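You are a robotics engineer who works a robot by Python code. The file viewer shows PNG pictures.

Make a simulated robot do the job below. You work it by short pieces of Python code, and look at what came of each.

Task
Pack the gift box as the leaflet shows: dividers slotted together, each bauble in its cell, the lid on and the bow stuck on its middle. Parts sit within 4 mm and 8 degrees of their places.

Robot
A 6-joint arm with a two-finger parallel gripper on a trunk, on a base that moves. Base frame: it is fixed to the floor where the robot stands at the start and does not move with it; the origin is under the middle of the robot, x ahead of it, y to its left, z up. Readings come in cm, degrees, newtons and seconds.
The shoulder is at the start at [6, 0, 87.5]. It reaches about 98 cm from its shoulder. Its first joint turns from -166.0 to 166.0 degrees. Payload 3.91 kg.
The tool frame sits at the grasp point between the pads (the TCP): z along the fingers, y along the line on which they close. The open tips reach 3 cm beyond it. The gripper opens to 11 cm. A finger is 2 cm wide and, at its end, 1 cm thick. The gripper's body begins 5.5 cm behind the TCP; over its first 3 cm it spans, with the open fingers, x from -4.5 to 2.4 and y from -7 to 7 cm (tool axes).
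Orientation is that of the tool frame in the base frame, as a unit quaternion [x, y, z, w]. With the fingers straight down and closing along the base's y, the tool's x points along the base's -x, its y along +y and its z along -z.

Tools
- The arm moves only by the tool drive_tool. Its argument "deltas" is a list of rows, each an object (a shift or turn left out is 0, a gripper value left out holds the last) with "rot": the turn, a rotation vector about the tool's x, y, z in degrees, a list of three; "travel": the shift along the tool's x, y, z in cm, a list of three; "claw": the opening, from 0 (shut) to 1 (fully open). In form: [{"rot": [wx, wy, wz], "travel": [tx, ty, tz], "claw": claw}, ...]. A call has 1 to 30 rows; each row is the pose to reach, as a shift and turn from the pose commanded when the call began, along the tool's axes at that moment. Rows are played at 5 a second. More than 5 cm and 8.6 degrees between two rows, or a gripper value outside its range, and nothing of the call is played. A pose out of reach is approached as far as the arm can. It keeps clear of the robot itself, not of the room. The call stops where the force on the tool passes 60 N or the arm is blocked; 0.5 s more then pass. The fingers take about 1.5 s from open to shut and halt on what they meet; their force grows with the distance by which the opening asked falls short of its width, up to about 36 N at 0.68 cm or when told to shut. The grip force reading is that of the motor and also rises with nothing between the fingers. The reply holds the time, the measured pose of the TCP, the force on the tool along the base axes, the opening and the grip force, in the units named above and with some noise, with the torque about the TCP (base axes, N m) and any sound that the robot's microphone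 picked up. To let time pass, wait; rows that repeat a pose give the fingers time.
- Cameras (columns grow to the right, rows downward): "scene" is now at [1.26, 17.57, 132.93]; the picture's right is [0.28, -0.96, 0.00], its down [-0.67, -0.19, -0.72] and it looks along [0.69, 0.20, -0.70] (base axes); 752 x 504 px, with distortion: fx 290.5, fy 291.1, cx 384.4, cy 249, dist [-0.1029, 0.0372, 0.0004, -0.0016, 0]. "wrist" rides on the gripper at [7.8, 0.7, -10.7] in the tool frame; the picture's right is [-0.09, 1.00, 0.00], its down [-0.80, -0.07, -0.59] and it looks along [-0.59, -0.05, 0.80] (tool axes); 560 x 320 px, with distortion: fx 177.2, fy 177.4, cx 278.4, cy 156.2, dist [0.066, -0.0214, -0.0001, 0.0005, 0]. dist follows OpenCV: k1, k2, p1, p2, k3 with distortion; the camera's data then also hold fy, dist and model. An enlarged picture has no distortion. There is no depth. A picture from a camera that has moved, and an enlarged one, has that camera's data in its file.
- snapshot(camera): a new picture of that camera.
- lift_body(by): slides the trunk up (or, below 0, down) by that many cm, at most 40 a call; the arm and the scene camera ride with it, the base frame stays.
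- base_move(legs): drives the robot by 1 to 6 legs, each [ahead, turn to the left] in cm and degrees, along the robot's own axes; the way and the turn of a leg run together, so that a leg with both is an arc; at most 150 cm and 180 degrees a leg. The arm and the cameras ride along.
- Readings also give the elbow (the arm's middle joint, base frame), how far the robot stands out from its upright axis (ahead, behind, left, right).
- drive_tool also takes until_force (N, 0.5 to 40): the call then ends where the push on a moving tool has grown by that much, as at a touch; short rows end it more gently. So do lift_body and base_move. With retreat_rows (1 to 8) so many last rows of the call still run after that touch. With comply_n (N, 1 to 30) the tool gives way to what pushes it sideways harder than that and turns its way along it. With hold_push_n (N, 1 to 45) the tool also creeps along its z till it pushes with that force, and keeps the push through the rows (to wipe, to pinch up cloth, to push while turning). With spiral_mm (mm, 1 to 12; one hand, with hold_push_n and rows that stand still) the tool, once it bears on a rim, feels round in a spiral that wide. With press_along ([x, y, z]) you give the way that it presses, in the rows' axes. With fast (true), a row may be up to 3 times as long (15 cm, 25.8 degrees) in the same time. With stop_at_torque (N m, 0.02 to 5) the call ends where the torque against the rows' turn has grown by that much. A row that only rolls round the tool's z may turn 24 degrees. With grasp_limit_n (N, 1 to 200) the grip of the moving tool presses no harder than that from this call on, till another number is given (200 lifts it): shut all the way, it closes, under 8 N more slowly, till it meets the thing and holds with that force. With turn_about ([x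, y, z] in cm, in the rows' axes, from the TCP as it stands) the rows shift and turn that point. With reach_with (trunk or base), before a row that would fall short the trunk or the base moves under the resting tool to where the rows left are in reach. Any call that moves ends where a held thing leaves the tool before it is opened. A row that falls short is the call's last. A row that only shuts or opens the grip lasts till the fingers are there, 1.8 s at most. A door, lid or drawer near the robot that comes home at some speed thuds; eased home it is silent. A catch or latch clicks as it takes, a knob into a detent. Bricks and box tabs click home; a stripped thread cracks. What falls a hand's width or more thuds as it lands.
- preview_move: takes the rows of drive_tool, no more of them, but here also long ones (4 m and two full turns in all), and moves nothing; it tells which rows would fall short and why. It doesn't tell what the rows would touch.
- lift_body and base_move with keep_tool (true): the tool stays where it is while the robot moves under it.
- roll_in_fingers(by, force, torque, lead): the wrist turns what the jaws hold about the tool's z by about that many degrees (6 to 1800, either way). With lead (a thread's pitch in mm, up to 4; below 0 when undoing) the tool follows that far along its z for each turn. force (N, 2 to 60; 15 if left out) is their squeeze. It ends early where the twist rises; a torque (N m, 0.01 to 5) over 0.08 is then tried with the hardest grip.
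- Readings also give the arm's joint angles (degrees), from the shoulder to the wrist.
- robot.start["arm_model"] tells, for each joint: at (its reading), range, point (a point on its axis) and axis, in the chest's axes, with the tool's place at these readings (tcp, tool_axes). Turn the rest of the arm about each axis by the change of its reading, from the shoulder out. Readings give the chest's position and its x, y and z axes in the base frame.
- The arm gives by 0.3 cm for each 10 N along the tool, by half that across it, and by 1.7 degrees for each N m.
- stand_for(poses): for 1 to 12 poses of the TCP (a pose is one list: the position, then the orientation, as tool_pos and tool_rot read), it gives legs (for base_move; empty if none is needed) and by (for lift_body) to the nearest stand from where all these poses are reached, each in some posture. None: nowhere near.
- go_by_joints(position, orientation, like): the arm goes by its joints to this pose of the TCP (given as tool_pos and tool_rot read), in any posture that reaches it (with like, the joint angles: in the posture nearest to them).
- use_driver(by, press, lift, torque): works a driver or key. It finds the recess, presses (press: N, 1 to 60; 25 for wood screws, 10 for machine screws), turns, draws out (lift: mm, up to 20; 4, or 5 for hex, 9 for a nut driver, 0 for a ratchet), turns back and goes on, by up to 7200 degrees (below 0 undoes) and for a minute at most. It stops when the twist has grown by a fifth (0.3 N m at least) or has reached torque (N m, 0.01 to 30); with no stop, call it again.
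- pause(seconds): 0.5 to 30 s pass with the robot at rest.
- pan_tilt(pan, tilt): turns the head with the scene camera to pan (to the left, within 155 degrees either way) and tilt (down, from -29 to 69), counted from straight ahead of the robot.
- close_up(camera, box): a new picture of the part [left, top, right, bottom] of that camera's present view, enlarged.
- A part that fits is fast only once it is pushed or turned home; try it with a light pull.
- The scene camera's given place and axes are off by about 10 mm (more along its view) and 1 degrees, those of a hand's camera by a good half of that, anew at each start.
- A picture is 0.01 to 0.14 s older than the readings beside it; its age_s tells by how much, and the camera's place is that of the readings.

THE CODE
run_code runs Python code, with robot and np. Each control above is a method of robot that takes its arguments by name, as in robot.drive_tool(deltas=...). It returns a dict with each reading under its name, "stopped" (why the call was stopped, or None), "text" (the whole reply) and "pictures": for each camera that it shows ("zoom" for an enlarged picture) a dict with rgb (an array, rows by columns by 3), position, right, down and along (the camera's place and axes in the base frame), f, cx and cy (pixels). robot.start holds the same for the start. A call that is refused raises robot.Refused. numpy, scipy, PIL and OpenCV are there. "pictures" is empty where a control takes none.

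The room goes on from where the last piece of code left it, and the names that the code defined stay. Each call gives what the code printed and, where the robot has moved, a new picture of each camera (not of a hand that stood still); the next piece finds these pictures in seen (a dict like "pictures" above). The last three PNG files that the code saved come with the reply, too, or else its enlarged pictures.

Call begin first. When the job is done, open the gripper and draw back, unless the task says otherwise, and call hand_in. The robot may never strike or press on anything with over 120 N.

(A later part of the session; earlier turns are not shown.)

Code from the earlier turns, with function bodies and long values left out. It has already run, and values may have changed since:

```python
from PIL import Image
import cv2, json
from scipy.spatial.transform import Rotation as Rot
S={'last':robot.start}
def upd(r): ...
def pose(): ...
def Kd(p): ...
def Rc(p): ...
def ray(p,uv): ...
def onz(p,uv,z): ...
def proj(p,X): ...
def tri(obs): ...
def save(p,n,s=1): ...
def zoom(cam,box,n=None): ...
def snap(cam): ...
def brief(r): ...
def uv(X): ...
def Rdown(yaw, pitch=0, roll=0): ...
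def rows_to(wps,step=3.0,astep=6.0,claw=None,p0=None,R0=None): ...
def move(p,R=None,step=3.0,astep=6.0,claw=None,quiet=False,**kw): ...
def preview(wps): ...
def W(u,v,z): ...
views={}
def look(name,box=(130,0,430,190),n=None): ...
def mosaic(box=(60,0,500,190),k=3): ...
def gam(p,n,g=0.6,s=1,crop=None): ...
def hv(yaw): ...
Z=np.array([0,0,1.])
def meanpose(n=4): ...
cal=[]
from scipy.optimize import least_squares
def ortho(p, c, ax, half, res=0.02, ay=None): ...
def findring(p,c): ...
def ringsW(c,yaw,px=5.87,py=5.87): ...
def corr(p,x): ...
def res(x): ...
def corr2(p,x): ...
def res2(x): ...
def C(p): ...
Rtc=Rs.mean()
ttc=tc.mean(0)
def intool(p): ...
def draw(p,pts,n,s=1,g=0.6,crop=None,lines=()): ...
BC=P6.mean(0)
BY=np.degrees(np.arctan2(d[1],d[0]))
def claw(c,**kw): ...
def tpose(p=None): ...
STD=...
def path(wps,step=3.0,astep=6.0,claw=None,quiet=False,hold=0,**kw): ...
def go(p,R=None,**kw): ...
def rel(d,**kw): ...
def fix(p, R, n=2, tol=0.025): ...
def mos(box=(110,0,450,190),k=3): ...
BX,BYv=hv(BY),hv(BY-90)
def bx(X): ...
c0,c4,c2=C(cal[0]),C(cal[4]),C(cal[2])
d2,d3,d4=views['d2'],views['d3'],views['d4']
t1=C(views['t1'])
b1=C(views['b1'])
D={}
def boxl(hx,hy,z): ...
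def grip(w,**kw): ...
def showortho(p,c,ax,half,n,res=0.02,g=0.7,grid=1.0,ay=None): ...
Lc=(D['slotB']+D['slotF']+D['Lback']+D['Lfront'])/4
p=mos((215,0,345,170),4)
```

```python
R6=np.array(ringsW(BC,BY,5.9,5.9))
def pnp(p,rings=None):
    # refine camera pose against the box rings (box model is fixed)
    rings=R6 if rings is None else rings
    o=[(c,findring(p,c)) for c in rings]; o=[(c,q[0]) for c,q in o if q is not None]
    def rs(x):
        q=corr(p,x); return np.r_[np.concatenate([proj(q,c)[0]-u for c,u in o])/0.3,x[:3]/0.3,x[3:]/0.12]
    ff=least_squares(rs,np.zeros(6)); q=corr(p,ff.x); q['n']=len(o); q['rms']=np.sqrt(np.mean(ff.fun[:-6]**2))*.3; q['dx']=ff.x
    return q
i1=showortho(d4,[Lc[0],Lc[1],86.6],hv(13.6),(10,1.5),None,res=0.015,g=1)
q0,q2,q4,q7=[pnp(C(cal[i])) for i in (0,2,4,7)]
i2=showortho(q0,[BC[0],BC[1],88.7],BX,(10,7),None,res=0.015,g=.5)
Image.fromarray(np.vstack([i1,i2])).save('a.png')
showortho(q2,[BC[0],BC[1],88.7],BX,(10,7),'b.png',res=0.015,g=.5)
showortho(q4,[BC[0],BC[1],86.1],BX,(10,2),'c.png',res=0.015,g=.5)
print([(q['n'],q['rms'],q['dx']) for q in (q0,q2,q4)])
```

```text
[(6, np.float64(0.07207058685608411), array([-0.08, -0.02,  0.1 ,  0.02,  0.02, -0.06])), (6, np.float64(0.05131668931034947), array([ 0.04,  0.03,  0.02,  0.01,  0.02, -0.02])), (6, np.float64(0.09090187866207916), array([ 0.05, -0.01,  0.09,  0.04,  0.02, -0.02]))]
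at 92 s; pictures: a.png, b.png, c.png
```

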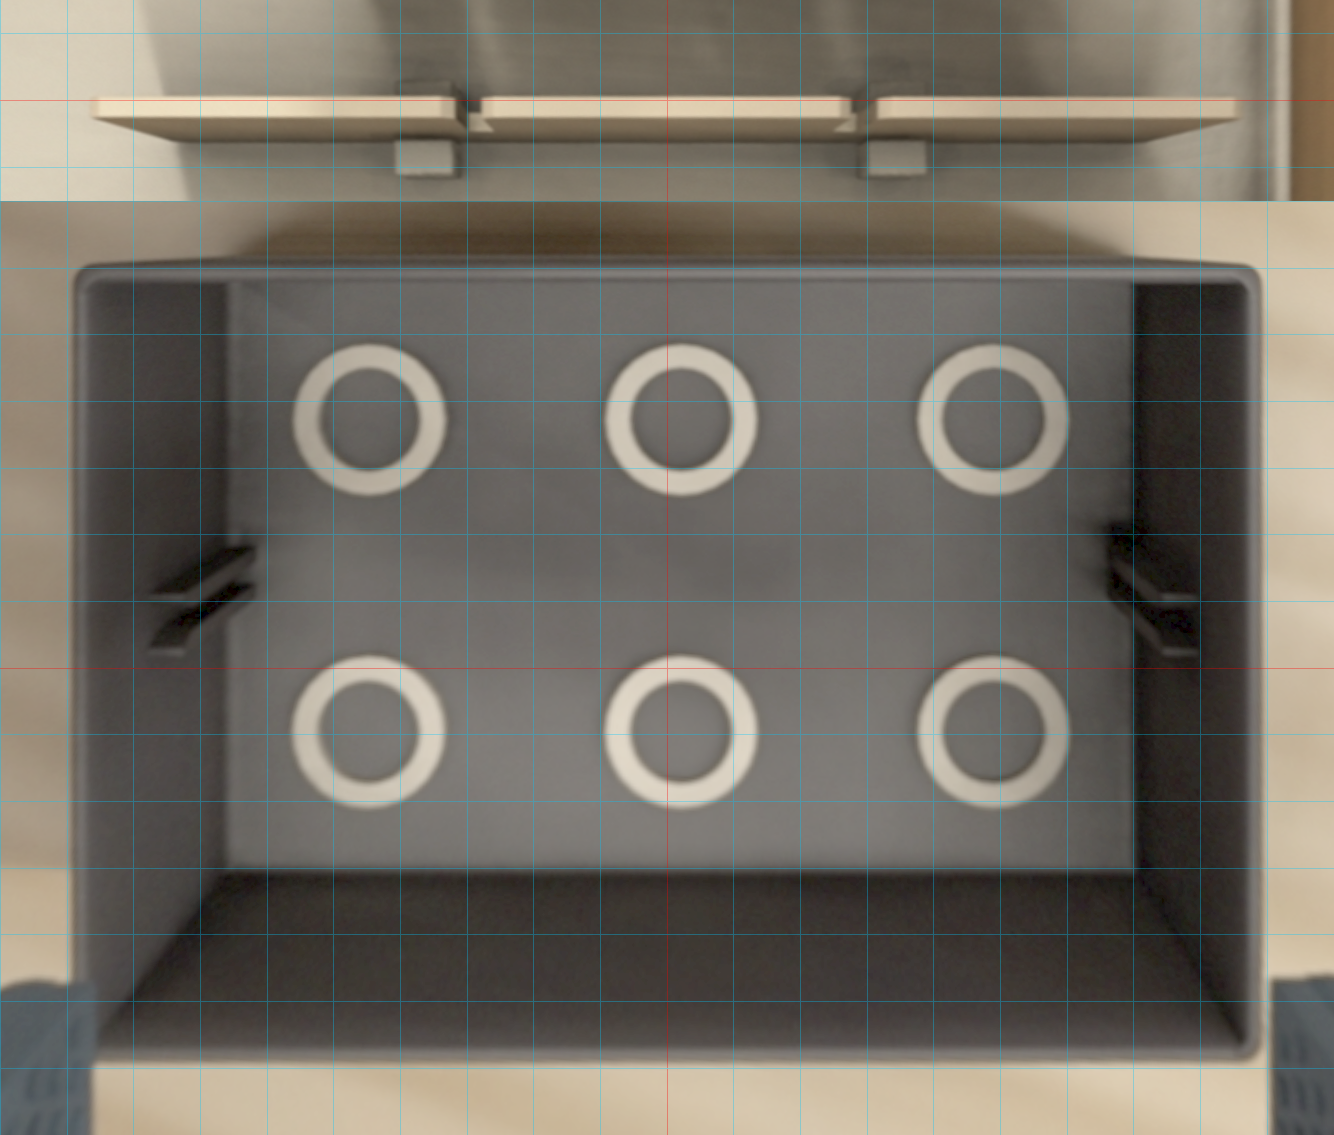

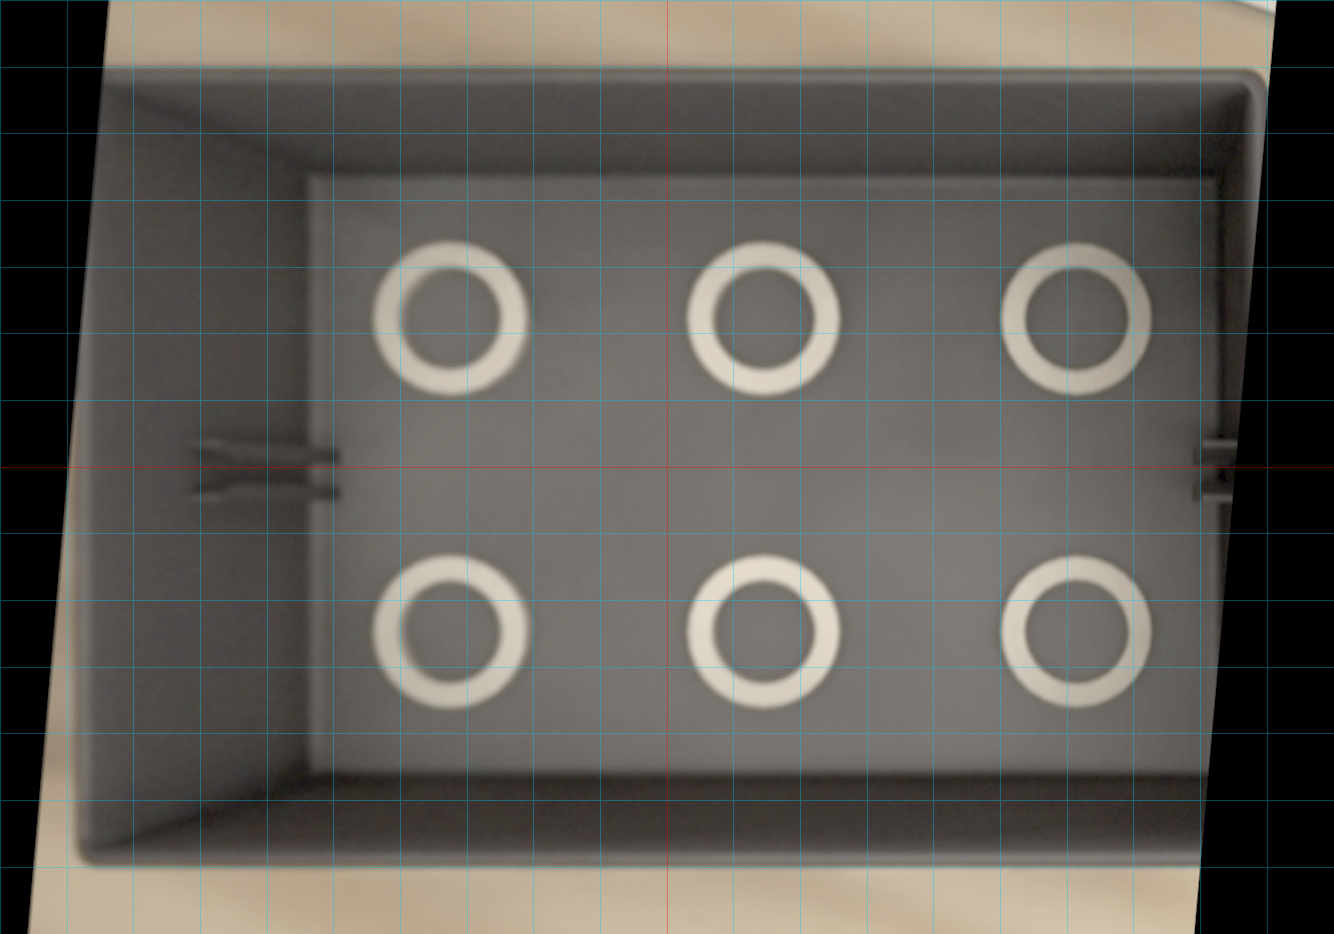

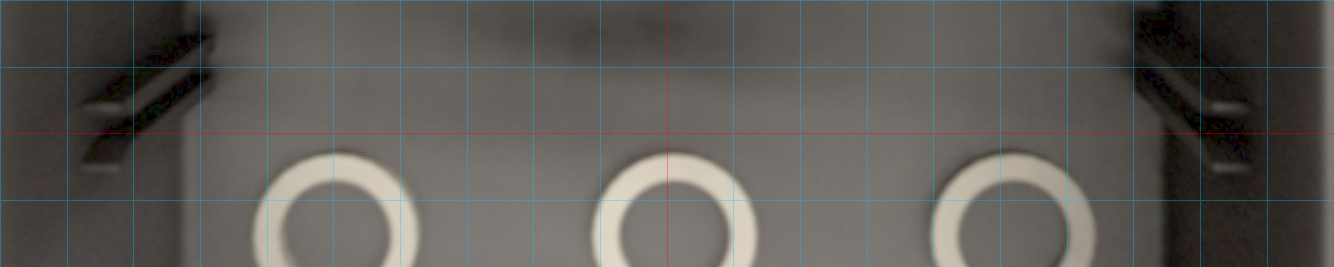

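```python
rel(hv(13.6)*0.14+hv(103.6)*0.13+Z*(-3.8),step=1.0,hold=2,until_force=4)
p=mos((215,0,345,170),4); views['g2']=p
def toolortho(p,zt,half,n,c=(0,0),**kw):
    # plane at tool z=zt; picture's right = -tool x, up = +tool y
    return showortho(intool(p),[c[0],c[1],zt],np.array([-1.,0,0]),half,n,ay=np.array([0,1.,0]),**kw)
toolortho(p,p['tp'][2]-86.65,(10,2.5),'a.png',g=1,res=0.015)
print(p['tp'])
```

```text
>> ['mean force: [-0.16, -0.03, -0.4]']
pos [89.69 25.17 87.25] err [-0.07 -0.14  0.15] rerr [-0.01  0.19 -0.07] F [-0.2, -0.3, -0.5] T [-0.01, 0.0, -0.03] w 2.97 g 0.1 
[89.69 25.17 87.25]
at 94 s; pictures: scene, wrist, a.png
```

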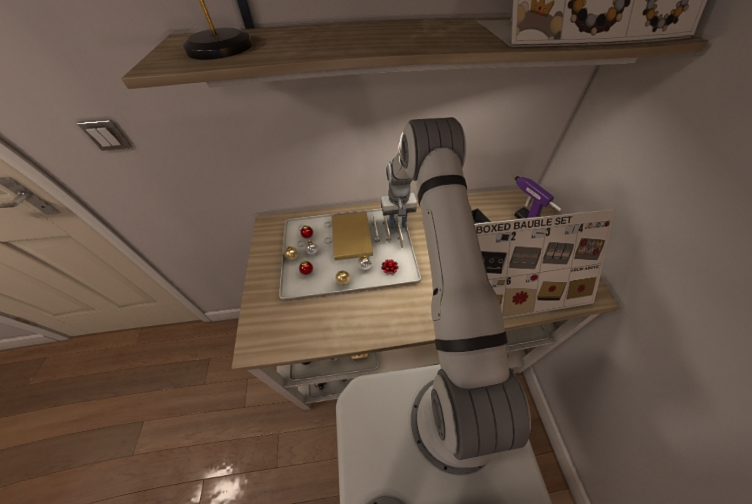

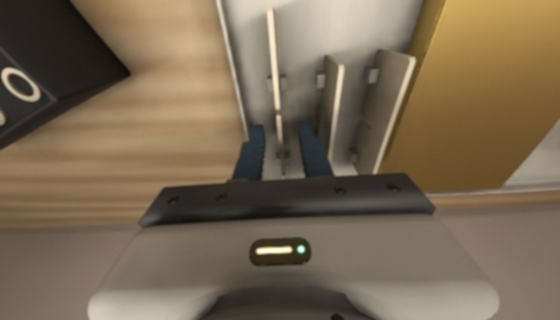

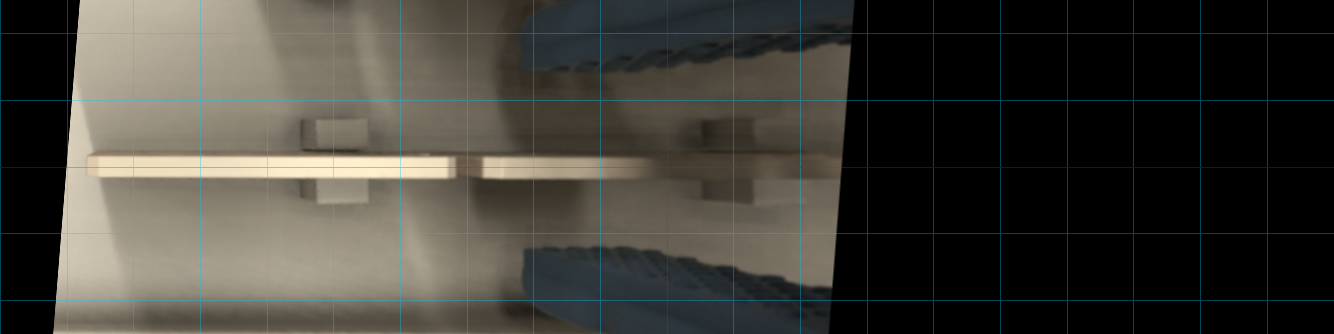

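```python
rel(hv(13.6)*(-0.1)+hv(103.6)*(-0.04),hold=1)
grip(0,grasp_limit_n=25)
rel(Z*1.5,step=0.4,hold=2)
rel(Z*7.5,step=2,hold=2)
p=mos((215,0,345,170),4); views['g3']=p
toolortho(p,0.45,(10,2.5),'a.png',g=1,res=0.015)
sz=zoom('scene',[350,170,440,260],'b.png')
```

```text
pos [89.54 25.27 87.12] err [-0.14  0.02  0.02] rerr [ 0.05  0.11 -0.01] F [0.2, -0.3, 0.4] T [0.03, -0.02, 0.02] w 2.97 g 0.1 
grip w 0.24 g 35.7 F [-0.6, -0.9, 1.0] T [-0.03, -0.02, -0.06] ['mean force: [0.02, -0.33, -0.03]']
  >> ['mean force: [-0.07, -0.49, -0.01]']
pos [89.65 25.12 88.58] err [-0.03 -0.12 -0.02] rerr [-0.11 -0.09  0.4 ] F [-0.4, 0.1, 0.3] T [0.01, 0.01, -0.02] w 0.23 g 22.3 
  >> ['mean force: [-0.24, -0.32, -0.12]']
pos [89.64 25.22 96.09] err [-0.03 -0.02 -0.01] rerr [-0.11 -0.06  0.41] F [0.2, 0.1, 0.9] T [-0.01, 0.01, -0.02] w 0.23 g 22.1
at 98 s; pictures: scene, wrist, a.png, b.png
```

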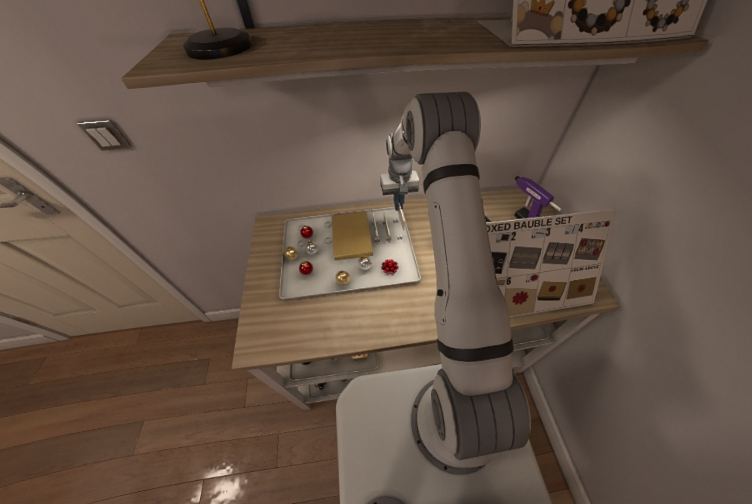

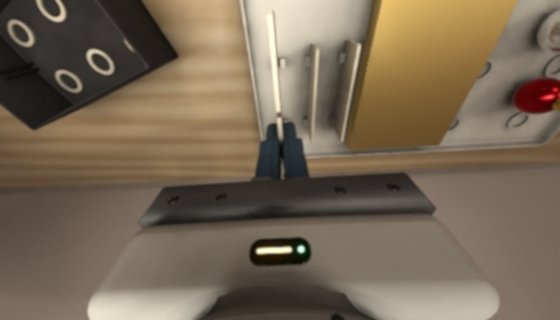

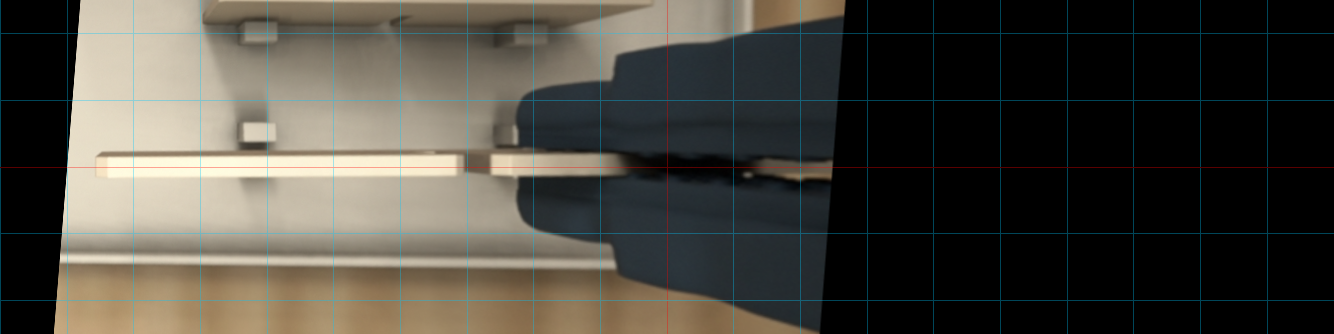

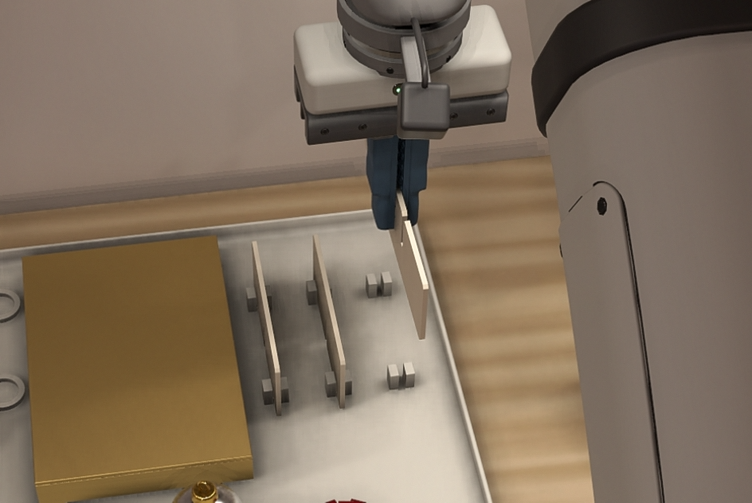

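```python
RB=Rdown(BY-180)
go([BC[0],BC[1],96.5],RB,astep=6)
go([BC[0],BC[1],94.1],RB,step=1,hold=2)
def boxrel(p=None,n=None):
    if p is None: p=mos((187,0,373,160),3)
    q=pnp(p); Rt=Rot.from_matrix(Rc(q))*Rtc.inv(); tp=q['position']-Rt.apply(ttc)
    q['tp'],q['tR']=tp,Rt
    if n: gam(p,n)
    print('rings',q['n'],'rms %.2f'%q['rms'],'tcp in box',bx(tp),'rot err',(Rt*S.get('Rt',RB).inv()).as_rotvec(degrees=True),'dx',q['dx'])
    return q
q=boxrel(n='a.png')
for pt_ in [(8.55,.02,4.7),(-8.55,.03,4.7)]: print(bx(q['tp']+q['tR'].apply(pt_)))
```

```text
pos [86.88  1.12 96.56] err [-0.08 -0.14  0.06] rerr [-0.2  -0.11  0.22] F [-0.5, -0.4, 0.0] T [-0.02, -0.01, -0.01] w 0.23 g 21.9 
  >> ['mean force: [-0.05, 0.05, -0.29]']
pos [86.75  1.09 94.03] err [-0.2  -0.17 -0.07] rerr [-0.29 -0.01  0.28] F [0.2, -0.4, 0.1] T [0.01, 0.0, -0.02] w 0.23 g 22.4 
rings 3 rms 0.06 tcp in box [-0.09 -0.2  94.07] rot err [-0.29 -0.02  0.29] dx [ 0.06  0.06  0.   -0.01  0.02 -0.01]
[ 8.44 -0.24 89.33]
[-8.66 -0.14 89.41]
at 102 s; pictures: scene, wrist, a.png
```

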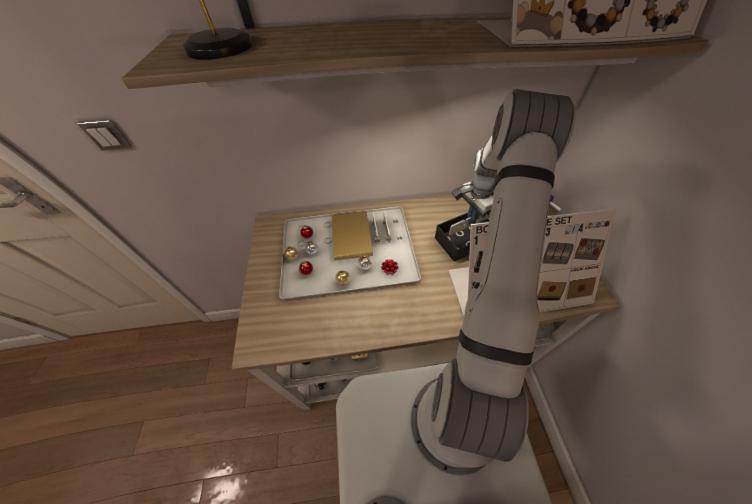

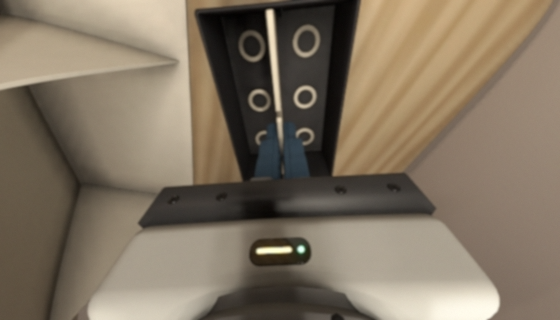

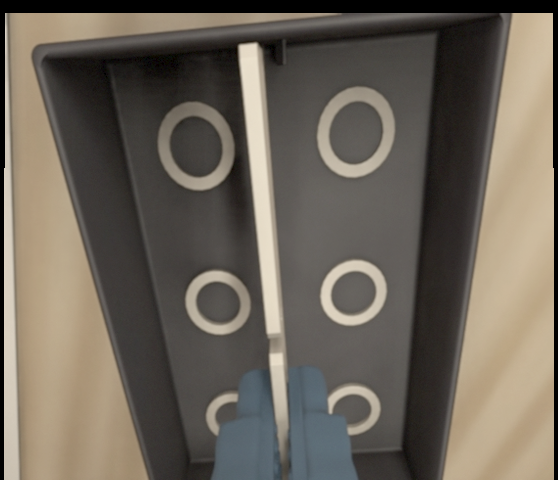

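```python
def findring(p,c):
    im,gx,gy=ortho(p,c,np.array([1.,0,0]),2.0)
    g=cv2.GaussianBlur(im.mean(2),(0,0),1.5)
    # radial profile fit, robust to part cover
    cen=np.array([100.,100.])
    from scipy.ndimage import map_coordinates
    # coarse: template
    yy,xx=np.mgrid[-80:81,-80:81]; rr=np.hypot(xx,yy); T=((rr>50)&(rr<70)).astype(np.float32)
    m=cv2.matchTemplate(np.log(g+10).astype(np.float32),T,cv2.TM_CCOEFF_NORMED); _,mv,_,ml=cv2.minMaxLoc(m)
    if mv<0.4: return None
    cen=np.array(ml)+80.
    for it in range(2):
        pts=[]
        for a in np.linspace(0,2*np.pi,72,endpoint=False):
            rs=np.arange(38,82,.5); pr=map_coordinates(g,[cen[1]+rs*np.sin(a),cen[0]+rs*np.cos(a)],order=1)
            top=np.median(pr[(rs>55)&(rs<65)]); lo=np.median(pr[rs>76]); li=np.median(pr[rs<43])
            if top<1.5*max(lo,li) or top<35 or min(lo,li)<3: continue
            io=np.where((pr<(top+lo)/2)&(rs>60))[0]; ii=np.where((pr<(top+li)/2)&(rs<60))[0]
            if len(io)==0 or len(ii)==0: continue
            ro,ri=rs[io[0]],rs[ii[-1]]
            if abs(ro-ri-21)<4: pts.append(cen+(ro+ri)/2*np.array([np.cos(a),np.sin(a)]))
        if len(pts)<36: return None
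        pts=np.array(pts); ff=least_squares(lambda x:np.linalg.norm(pts-x[:2],axis=1)-x[2],[*cen,60],loss='soft_l1',f_scale=.5); cen=ff.x[:2]
    X=c+np.array([gx[0]+cen[0]*.02,gy[0]-cen[1]*.02,0])
    return proj(p,X)[0],0,0
def trim(q,tp_want,R_want,**kw):
    dR=R_want*q['tR'].inv()
    return go(S['cmd'][0]+np.array(tp_want)-q['tp'],dR*S['cmd'][1],hold=1,**kw)
def B(a,b,z): return np.array([BC[0],BC[1],z])+BX*a+BYv*b
trim(q,B(0,-0.02,94.0),RB)
q=boxrel()
for pt_ in [(8.55,.02,4.7),(-8.55,.03,4.7)]: print(bx(q['tp']+q['tR'].apply(pt_)))
showortho(q,B(0,0,88.7),BX,(10,3),'a.png',res=0.015,g=.5)
```

```text
pos [86.9   1.17 94.03] err [-0.17 -0.26 -0.01] rerr [-0.15  0.01 -0.  ] F [1.1, -0.1, 0.1] T [0.04, 0.02, -0.01] w 0.23 g 22.1 
rings 5 rms 0.07 tcp in box [-0.01 -0.   94.03] rot err [ 0.16  0.05 -0.22] dx [ 0.08 -0.02 -0.03  0.02  0.04 -0.07]
[ 8.56  0.05 89.36]
[-8.54 -0.   89.31]
at 103 s; pictures: scene, wrist, a.png
```

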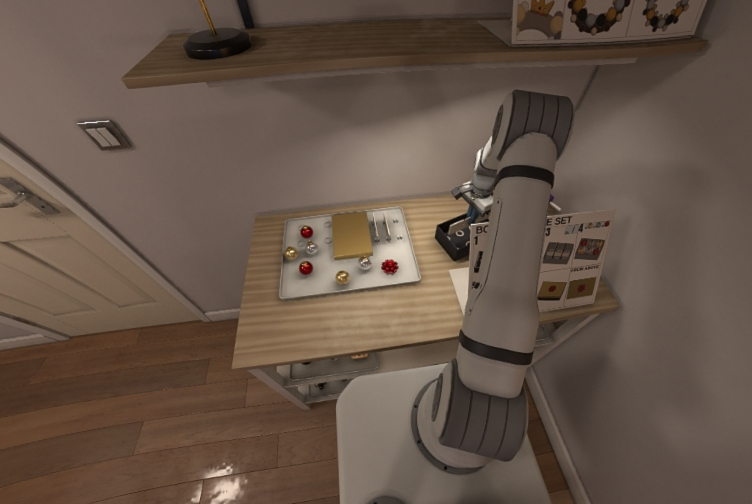

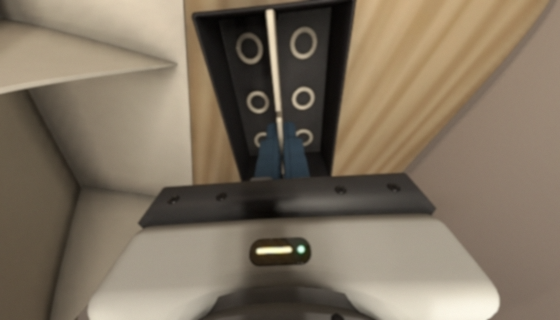

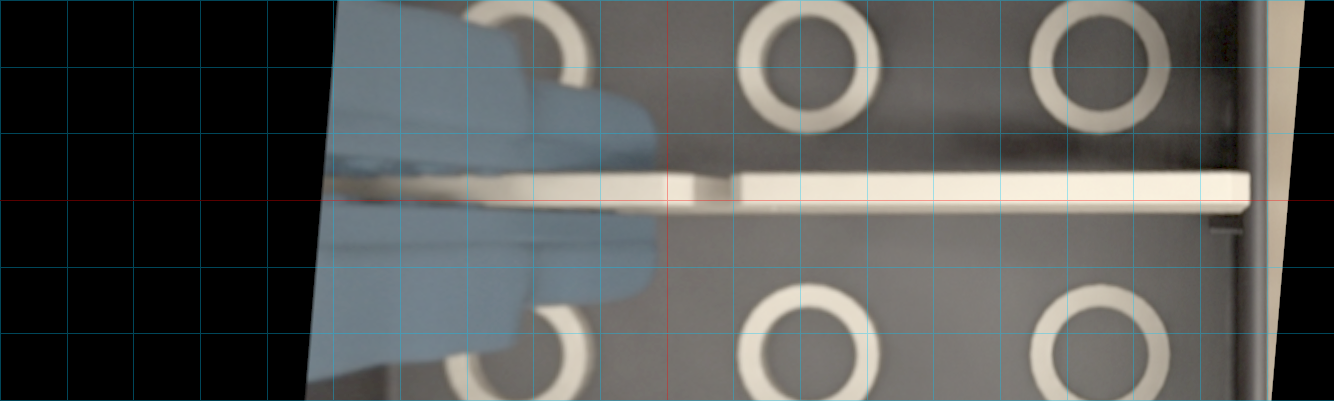

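```python
r=rel(Z*(-2.7),step=0.25,until_force=2.5,hold=2)
q=boxrel()
for pt_ in [(8.55,.02,4.7),(-8.55,.03,4.7)]: print(bx(q['tp']+q['tR'].apply(pt_)))
if not r['stopped']:
    r=rel(Z*(-4.6),step=0.2,until_force=3)
    q=boxrel(n='a.png')
```

```text
>> ['mean force: [0.18, -0.32, 0.02]']
pos [86.99  1.28 91.41] err [-0.08 -0.16  0.07] rerr [-0.2  -0.04  0.04] F [-0.1, 0.8, 1.0] T [0.0, 0.01, 0.0] w 0.23 g 22.6 
rings 5 rms 0.09 tcp in box [ 0.    0.03 91.31] rot err [ 0.13  0.02 -0.21] dx [-0.01 -0.05  0.08  0.05  0.01 -0.05]
[ 8.56  0.09 86.62]
[-8.54  0.03 86.59]
  >> ["stopped in row 23: the force on the tool changed by as much as was asked; the commanded pose now lies on the row's line, as far along as the tool got"]
pos [86.99  1.28 87.13] err [0. 0. 0.] rerr [0. 0. 0.] F [-1.0, 0.7, 0.5] T [-0.04, -0.03, -0.01] w 0.23 g 22.2 STOP
rings 4 rms 0.07 tcp in box [ 0.01 -0.04 87.07] rot err [ 0.11 -0.13 -0.3 ] dx [-0.08 -0.04  0.05  0.01 -0.04  0.06]
at 110 s; pictures: scene, wrist, a.png
```

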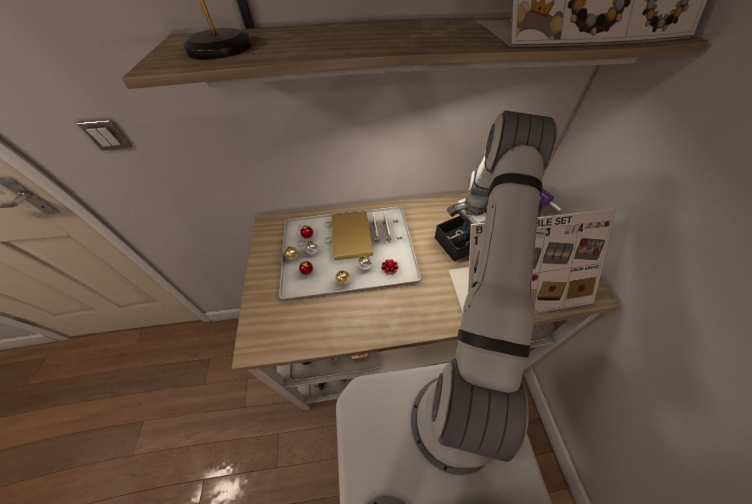

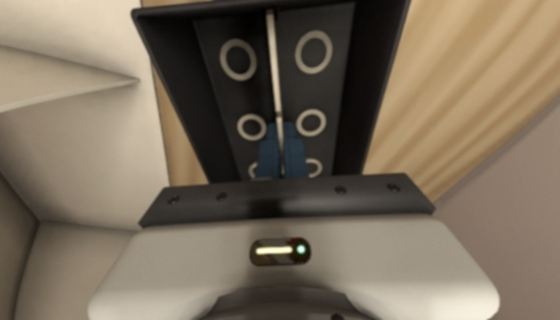

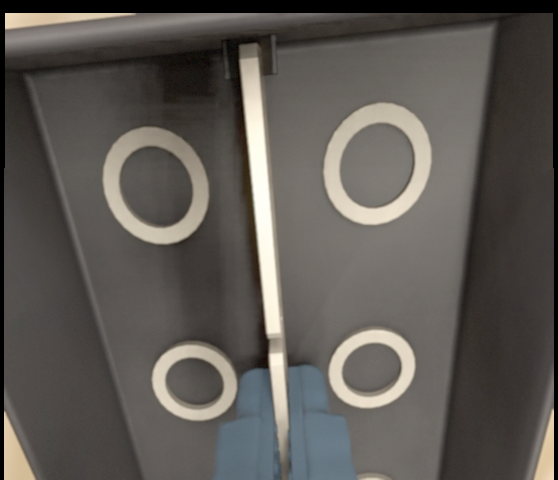

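```python
r=rel(Z*(-0.5),step=0.05,until_force=8)
print(robot.pause(seconds=0.6)['contact_force'])
grip(2.0)
rel(Z*9,step=1.5)
go(B(0,1,97),Rdown(BY-90),astep=8)
S['Rt']=Rdown(BY-90)
q=boxrel(mos((150,0,410,150),4),n='a.png')
showortho(q,B(0,0,86.6),BX,(10,3),'b.png',res=0.015,g=.7)
```

```text
>> ["stopped in row 10: the force on the tool changed by as much as was asked; the commanded pose now lies on the row's line, as far along as the tool got"]
pos [87.03  1.28 87.11] err [0. 0. 0.] rerr [0. 0. 0.] F [-0.1, -0.1, 0.9] T [-0.09, 0.0, -0.01] w 0.23 g 22.2 STOP
[-0.1, 0.1, 1.6]
grip w 2.05 g 0.0 F [0.2, 0.0, -0.3] T [0.02, 0.0, 0.02] ['mean force: [0.21, -0.2, 0.35]']
pos [87.01  1.21 95.99] err [-0.02 -0.07 -0.12] rerr [0.55 0.06 0.01] F [-0.3, 0.5, 0.0] T [0.01, -0.01, -0.01] w 2.05 g 0.0 
pos [87.83  1.86 96.96] err [ 0.03  0.07 -0.04] rerr [0.34 0.31 0.23] F [-2.0, 0.0, -0.3] T [0.02, 0.0, 0.0] w 2.05 g 0.0 
rings 6 rms 0.13 tcp in box [ 0.03  0.99 96.89] rot err [0.35 0.4  0.01] dx [ 0.   -0.08  0.02  0.08 -0.1   0.2 ]
at 119 s; pictures: scene, wrist, a.png, b.png
```

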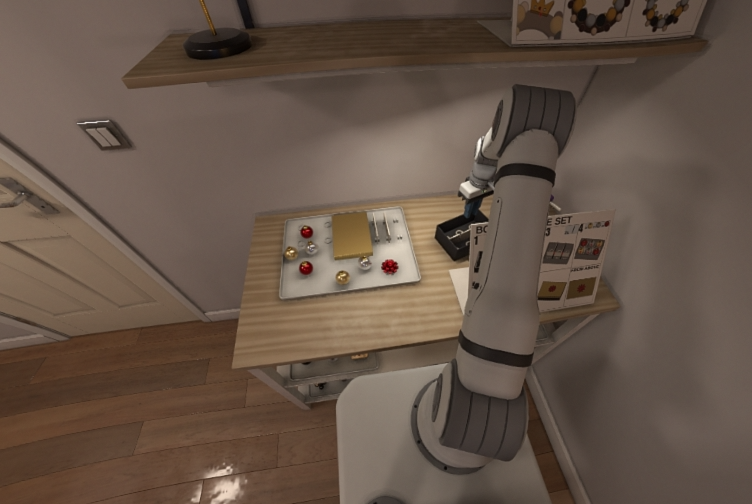

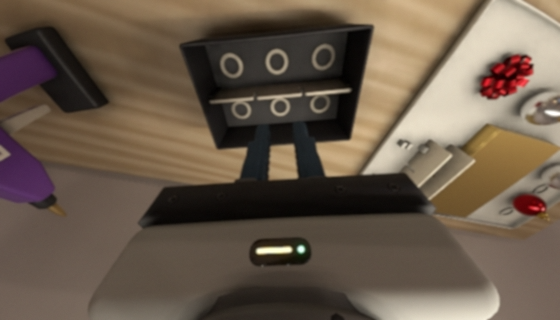

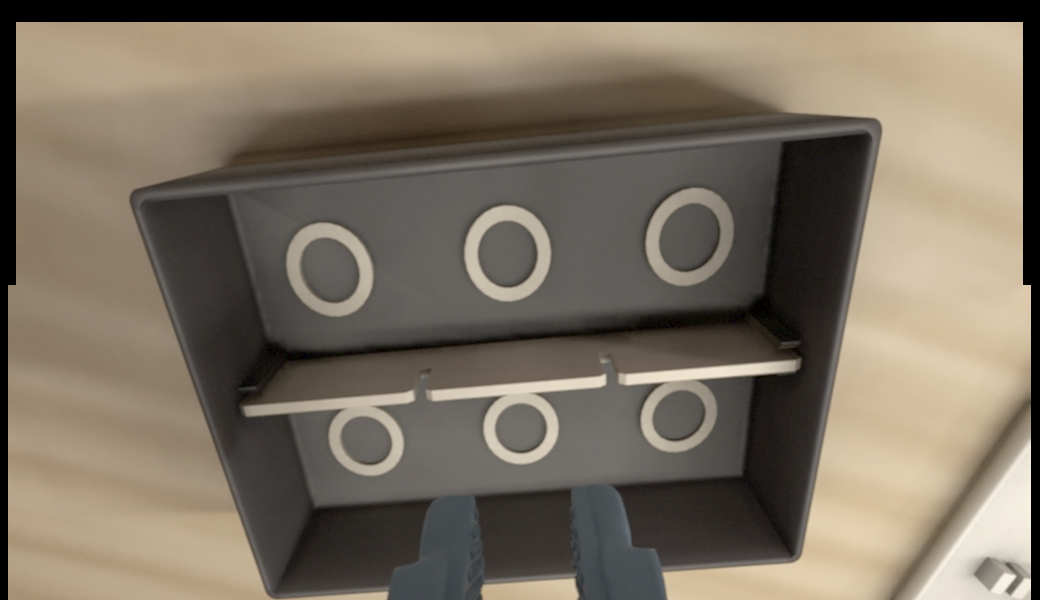

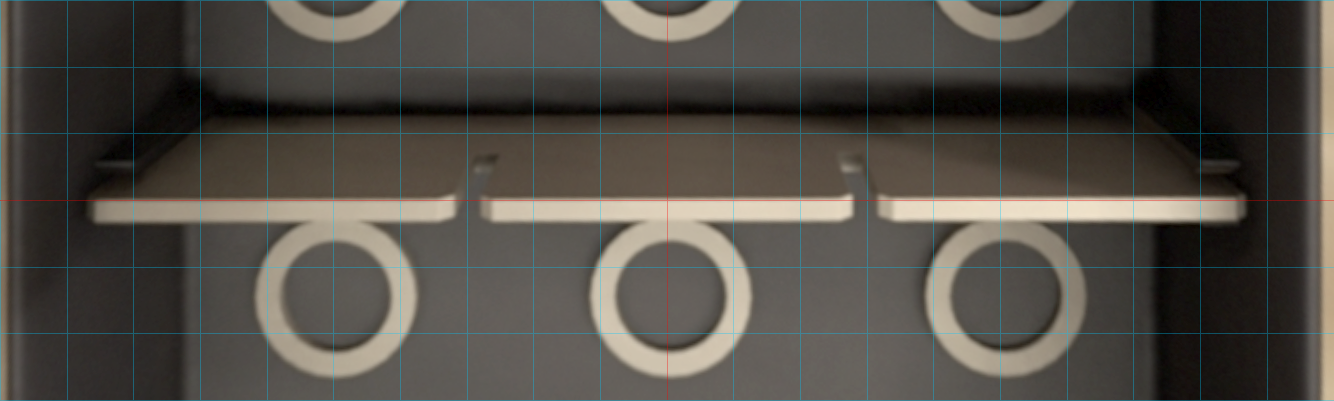

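```python
def recmd():
    S['cmd']=tpose()
Ac=(D['Aback']+D['Afront'])/2; Ac[2]=0
R13=Rdown(13.6); h13=hv(13.6); l13=hv(103.6)
go(Ac+h13*2+Z*97,R13,claw=3/11)
go(Ac+h13*2+Z*91,hold=2); fix(Ac+h13*2+Z*91,R13,n=1)
p=mos((215,0,345,170),4)
toolortho(p,p['tp'][2]-86.9,(10,2.5),'a.png',g=1,res=0.015); print(p['tp'])
showortho(d4,[Ac[0],Ac[1]+2,86.9],hv(13.6),(8,4.5),'b.png',res=0.015,g=1)
```

```text
pos [90.35 29.67 97.03] err [-0.3   0.04  0.03] rerr [0.01 0.12 0.26] F [0.5, 0.0, -0.2] T [-0.01, 0.0, -0.03] w 3.05 g 0.1 
  >> ['mean force: [0.4, 0.18, -0.38]']
pos [90.55 29.79 90.98] err [-0.1   0.16 -0.02] rerr [0.16 0.21 0.33] F [0.5, 0.0, 0.9] T [0.04, 0.01, -0.01] w 3.05 g 0.0 
fix: left [ 0.07  0.13 -0.05] [-0.14 -0.24  0.18]
[90.59 29.5  91.05]
at 123 s; pictures: scene, wrist, a.png, b.png
```

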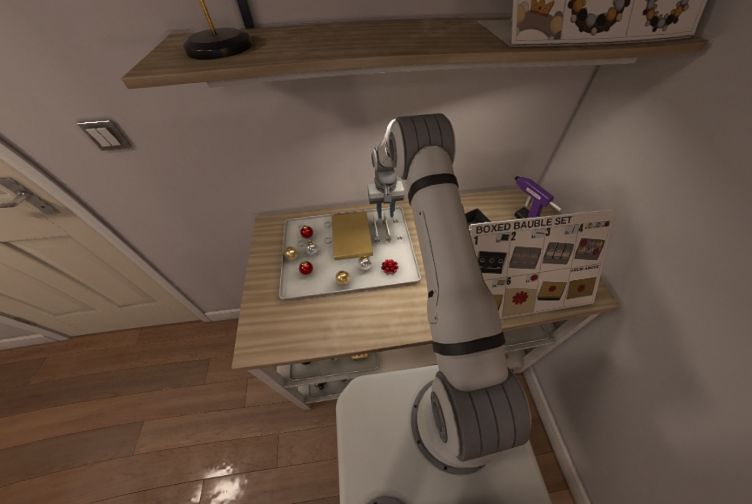

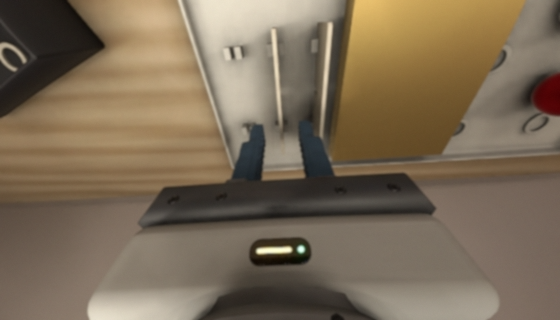

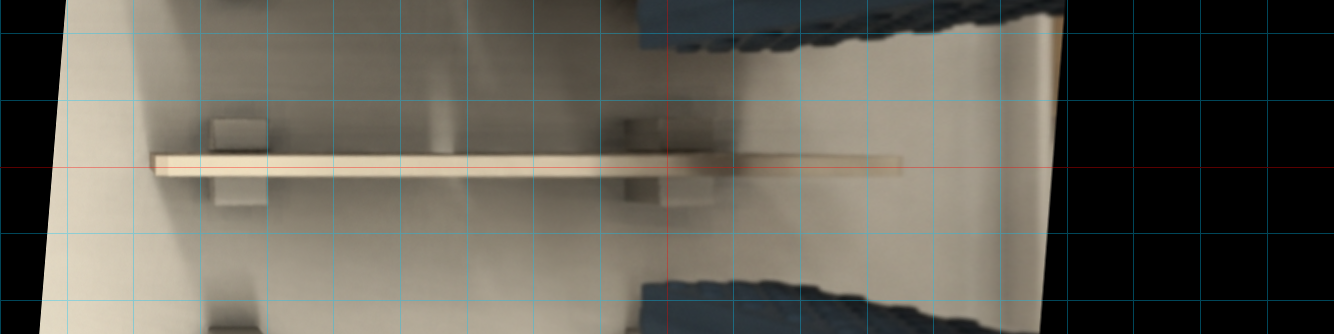

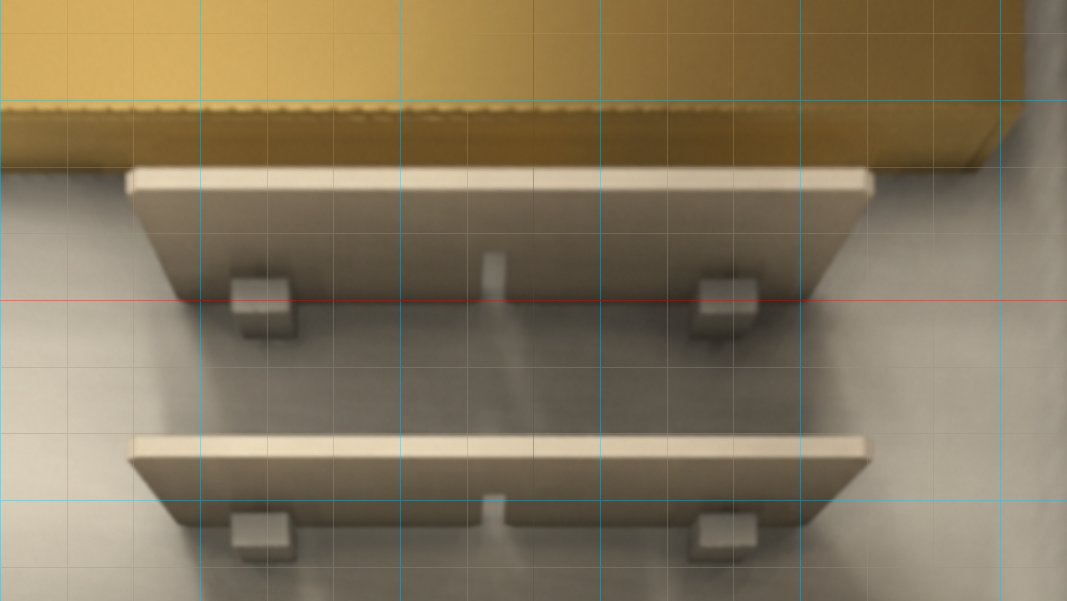

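```python
rel(Z*(-3.9)+l13*(-0.02),step=1.0,hold=2,until_force=4)
zg=tpose()[0][2]
grip(0,grasp_limit_n=25)
rel(Z*1.5,step=0.4,hold=2)
rel(Z*8,step=2)
p=mos((215,0,345,170),4)
toolortho(p,zg-86.9,(10,2.5),'a.png',g=1,res=0.015); print(zg)
RS=Rdown(BY-90); S['Rt']=RS
go(B(-2.95,2.09,96.5),RS)
go(B(-2.95,2.09,94.1),RS,step=1,hold=2)
q=boxrel(mos((187,0,420,160),3),n='b.png')
```

```text
>> ['mean force: [-0.18, 0.11, -0.4]']
pos [90.65 29.49 87.1 ] err [-0.11  0.03 -0.02] rerr [0.32 0.37 0.19] F [-0.1, 0.5, -0.8] T [0.02, -0.02, 0.01] w 3.05 g 0.1 
grip w 0.25 g 22.2 F [-0.9, -0.6, 1.1] T [0.02, 0.0, 0.0] ['mean force: [0.13, -0.25, 0.4]']
  >> ['mean force: [-0.14, -0.17, -0.55]']
pos [90.57 29.58 88.65] err [-0.19  0.13  0.03] rerr [0.18 0.08 0.21] F [0.5, -0.7, -0.4] T [0.0, 0.0, 0.0] w 0.25 g 22.4 
pos [90.65 29.5  96.59] err [-0.11  0.04 -0.03] rerr [ 0.27 -0.01  0.2 ] F [0.0, 0.1, 0.0] T [0.01, 0.03, 0.04] w 0.25 g 22.5 
87.09937721883918
pos [90.23 -0.11 96.37] err [-0.07  0.01 -0.13] rerr [0.18 0.5  0.01] F [0.1, -0.9, -0.6] T [0.0, 0.03, 0.01] w 0.25 g 21.7 
  >> ['mean force: [0.41, -0.09, -0.33]']
pos [90.32 -0.07 94.03] err [ 0.01  0.04 -0.07] rerr [ 0.15  0.4  -0.09] F [0.6, 0.0, 0.4] T [0.0, -0.01, 0.0] w 0.25 g 21.8 
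rings 6 rms 0.08 tcp in box [-2.88  2.05 94.04] rot err [ 0.16  0.45 -0.19] dx [ 0.05 -0.04 -0.06  0.04 -0.04  0.1 ]
at 133 s; pictures: scene, wrist, a.png, b.png
```

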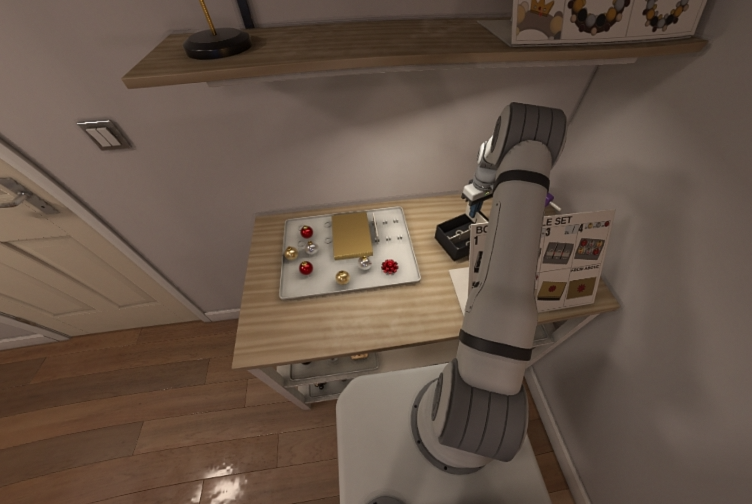

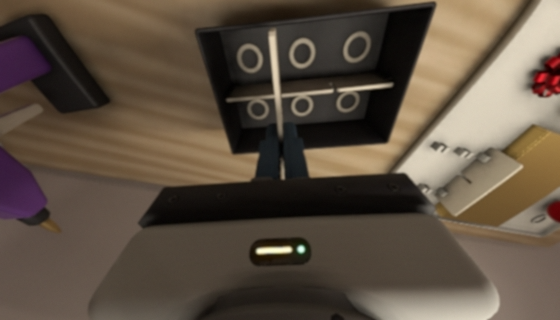

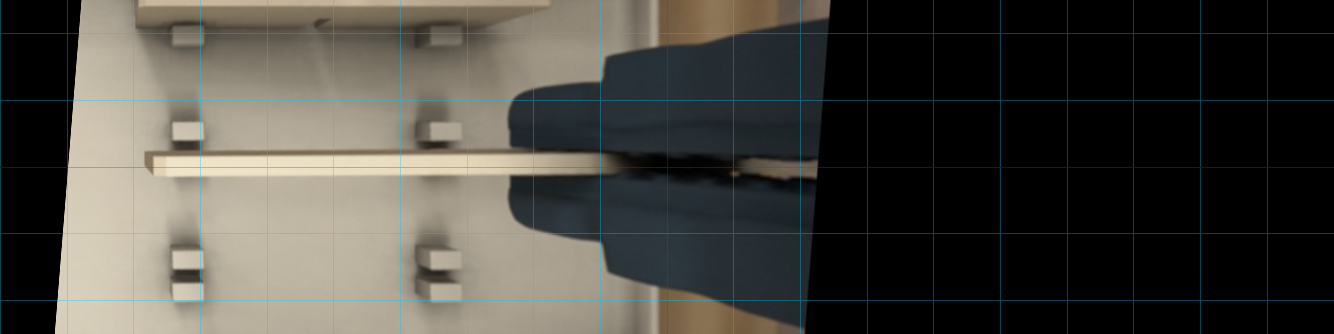

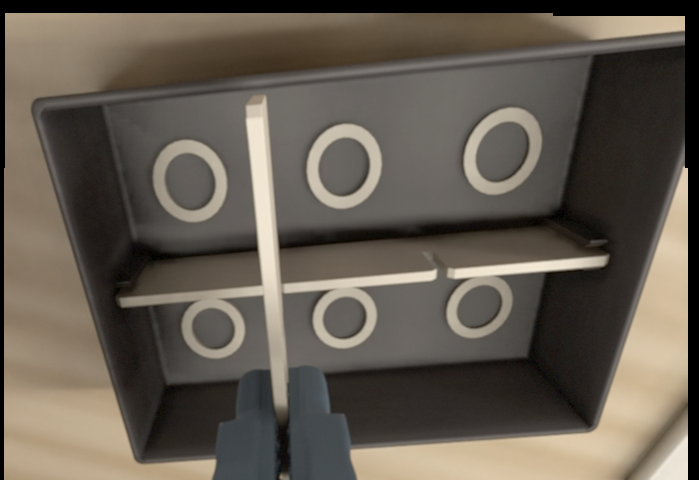

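```python
def insert_short(a,xc,yc,zb):
    global q
    for it in range(2):
        want=B(a,0,94.0-zb)-RS.apply([xc,yc,zb])
        trim(q,want,RS,quiet=True)
        q=boxrel(mos((150,0,420,160),3))
        e=[bx(q['tp']+q['tR'].apply(pt_)) for pt_ in [(xc+5.6,yc,zb),(xc,yc,zb),(xc-5.6,yc,zb)]]; print(e)
        if np.hypot(e[1][0]-a,e[1][1])<0.05: break
    r=rel(Z*(-1.9),step=0.25,until_force=2.5,hold=2)
    if r['stopped']: return r
    q=boxrel(mos((150,0,420,160),3)); e=bx(q['tp']+q['tR'].apply((xc,yc,zb))); print(e)
    if np.hypot(e[0]-a,e[1])>0.05: rel(BX*(a-e[0])-BYv*e[1],hold=1,quiet=True)
    r=rel(Z*(-5.4),step=0.2,until_force=3)
    q=boxrel(mos((150,0,420,160),3),n='a.png'); print(bx(q['tp']+q['tR'].apply((xc,yc,zb))))
    return r
r=insert_short(-2.95,2.1,0.03,4.7)
```

```text
rings 6 rms 0.10 tcp in box [-3.03  2.11 94.01] rot err [ 0.27 -0.11  0.34] dx [ 0.07 -0.09  0.08  0.06 -0.05  0.11]
[array([-3.03, -5.57, 89.27]), array([-3.  ,  0.03, 89.3 ]), array([-2.96,  5.63, 89.32])]
rings 6 rms 0.09 tcp in box [-3.02  2.15 93.96] rot err [-0.21 -0.12 -0.2 ] dx [ 0.06  0.05  0.04  0.04 -0.05  0.1 ]
[array([-2.98, -5.55, 89.26]), array([-3.  ,  0.05, 89.26]), array([-3.02,  5.65, 89.26])]
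  >> ['mean force: [-0.05, 0.3, -0.34]']
pos [90.34 -0.01 92.01] err [-0.02  0.13 -0.14] rerr [0.22 0.18 0.11] F [-0.5, 0.0, 0.3] T [-0.01, 0.01, -0.01] w 0.25 g 22.0 
rings 6 rms 0.12 tcp in box [-2.97  2.09 92.01] rot err [-0.21 -0.08 -0.22] dx [-0.07 -0.05 -0.05  0.07 -0.09  0.16]
[-2.95 -0.02 87.32]
  >> ["stopped in row 27: the force on the tool changed by as much as was asked; the commanded pose now lies on the row's line, as far along as the tool got"]
pos [90.34 -0.08 87.12] err [0. 0. 0.] rerr [0. 0. 0.] F [-0.8, 0.0, 0.9] T [0.03, -0.01, 0.01] w 0.25 g 21.8 STOP
rings 5 rms 0.14 tcp in box [-2.93  2.14 87.14] rot err [-0.24 -0.1  -0.23] dx [ 0.02  0.03 -0.02  0.11 -0.03  0.1 ]
[-2.91  0.03 82.44]
at 142 s; pictures: scene, wrist, a.png
```

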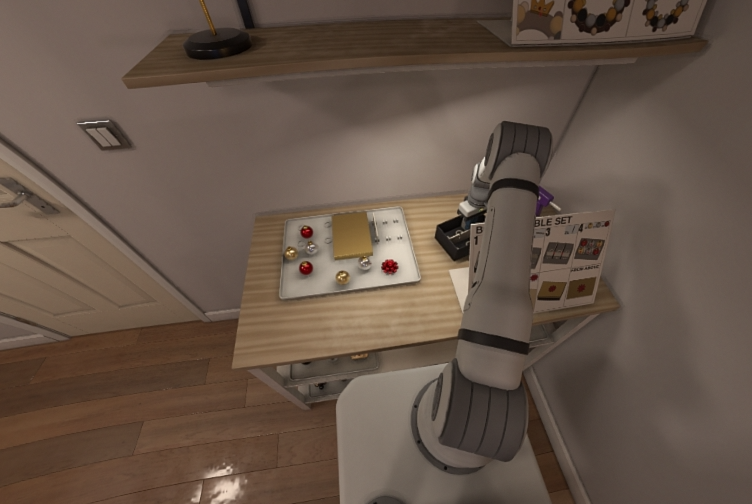

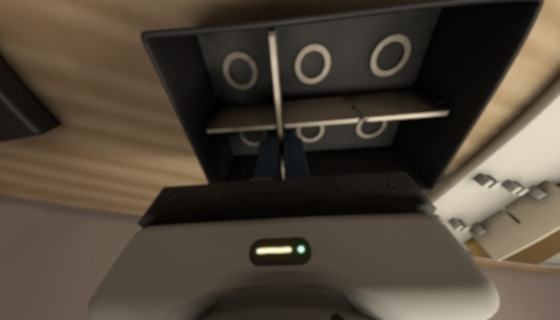

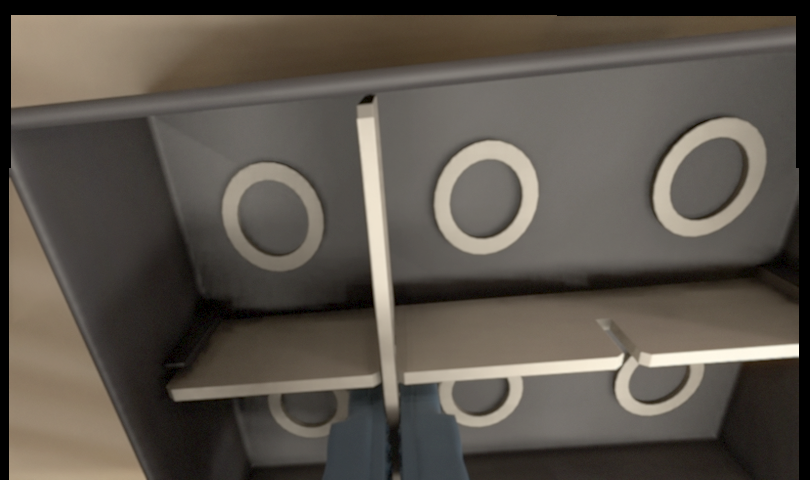

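```python
r=rel(Z*(-0.5),step=0.05,until_force=8)
grip(1.8)
rel(Z*10,step=1.5)
Bc=Ac+l13*4.05
go(Bc+h13*2+Z*97,R13)
go(Bc+h13*2+Z*91,hold=2); fix(Bc+h13*2+Z*91,R13,n=1)
p=mos((215,0,345,170),4)
toolortho(p,p['tp'][2]-86.9,(10,3),'a.png',g=1,res=0.015); print(p['tp'])
```

```text
>> ["stopped in row 10: the force on the tool changed by as much as was asked; the commanded pose now lies on the row's line, as far along as the tool got"]
pos [90.38 -0.08 87.11] err [0. 0. 0.] rerr [0. 0. 0.] F [0.3, -1.0, 1.0] T [-0.03, -0.02, -0.03] w 0.25 g 22.5 STOP
grip w 1.89 g 0.0 F [0.1, 0.2, -0.6] T [0.03, -0.04, 0.0] ['mean force: [-0.05, -0.22, 0.04]']
pos [90.27 -0.09 97.33] err [-0.11 -0.01  0.22] rerr [0.01 0.04 0.01] F [0.1, -1.6, -0.5] T [0.01, 0.04, -0.01] w 1.89 g 0.0 
pos [89.56 33.55 97.07] err [-0.14 -0.02  0.07] rerr [ 0.04 -0.01  0.12] F [-0.1, -0.5, 0.5] T [0.01, 0.02, -0.03] w 1.89 g 0.1 
  >> ['mean force: [0.53, -0.07, -0.65]']
pos [89.48 33.49 91.12] err [-0.22 -0.08  0.12] rerr [0.21 0.14 0.18] F [-0.1, -0.5, 0.4] T [0.04, -0.02, 0.02] w 1.89 g 0.1 
fix: left [-0.04 -0.03  0.08] [ 0.28 -0.07 -0.15]
[89.74 33.6  90.92]
at 151 s; pictures: scene, wrist, a.png
```

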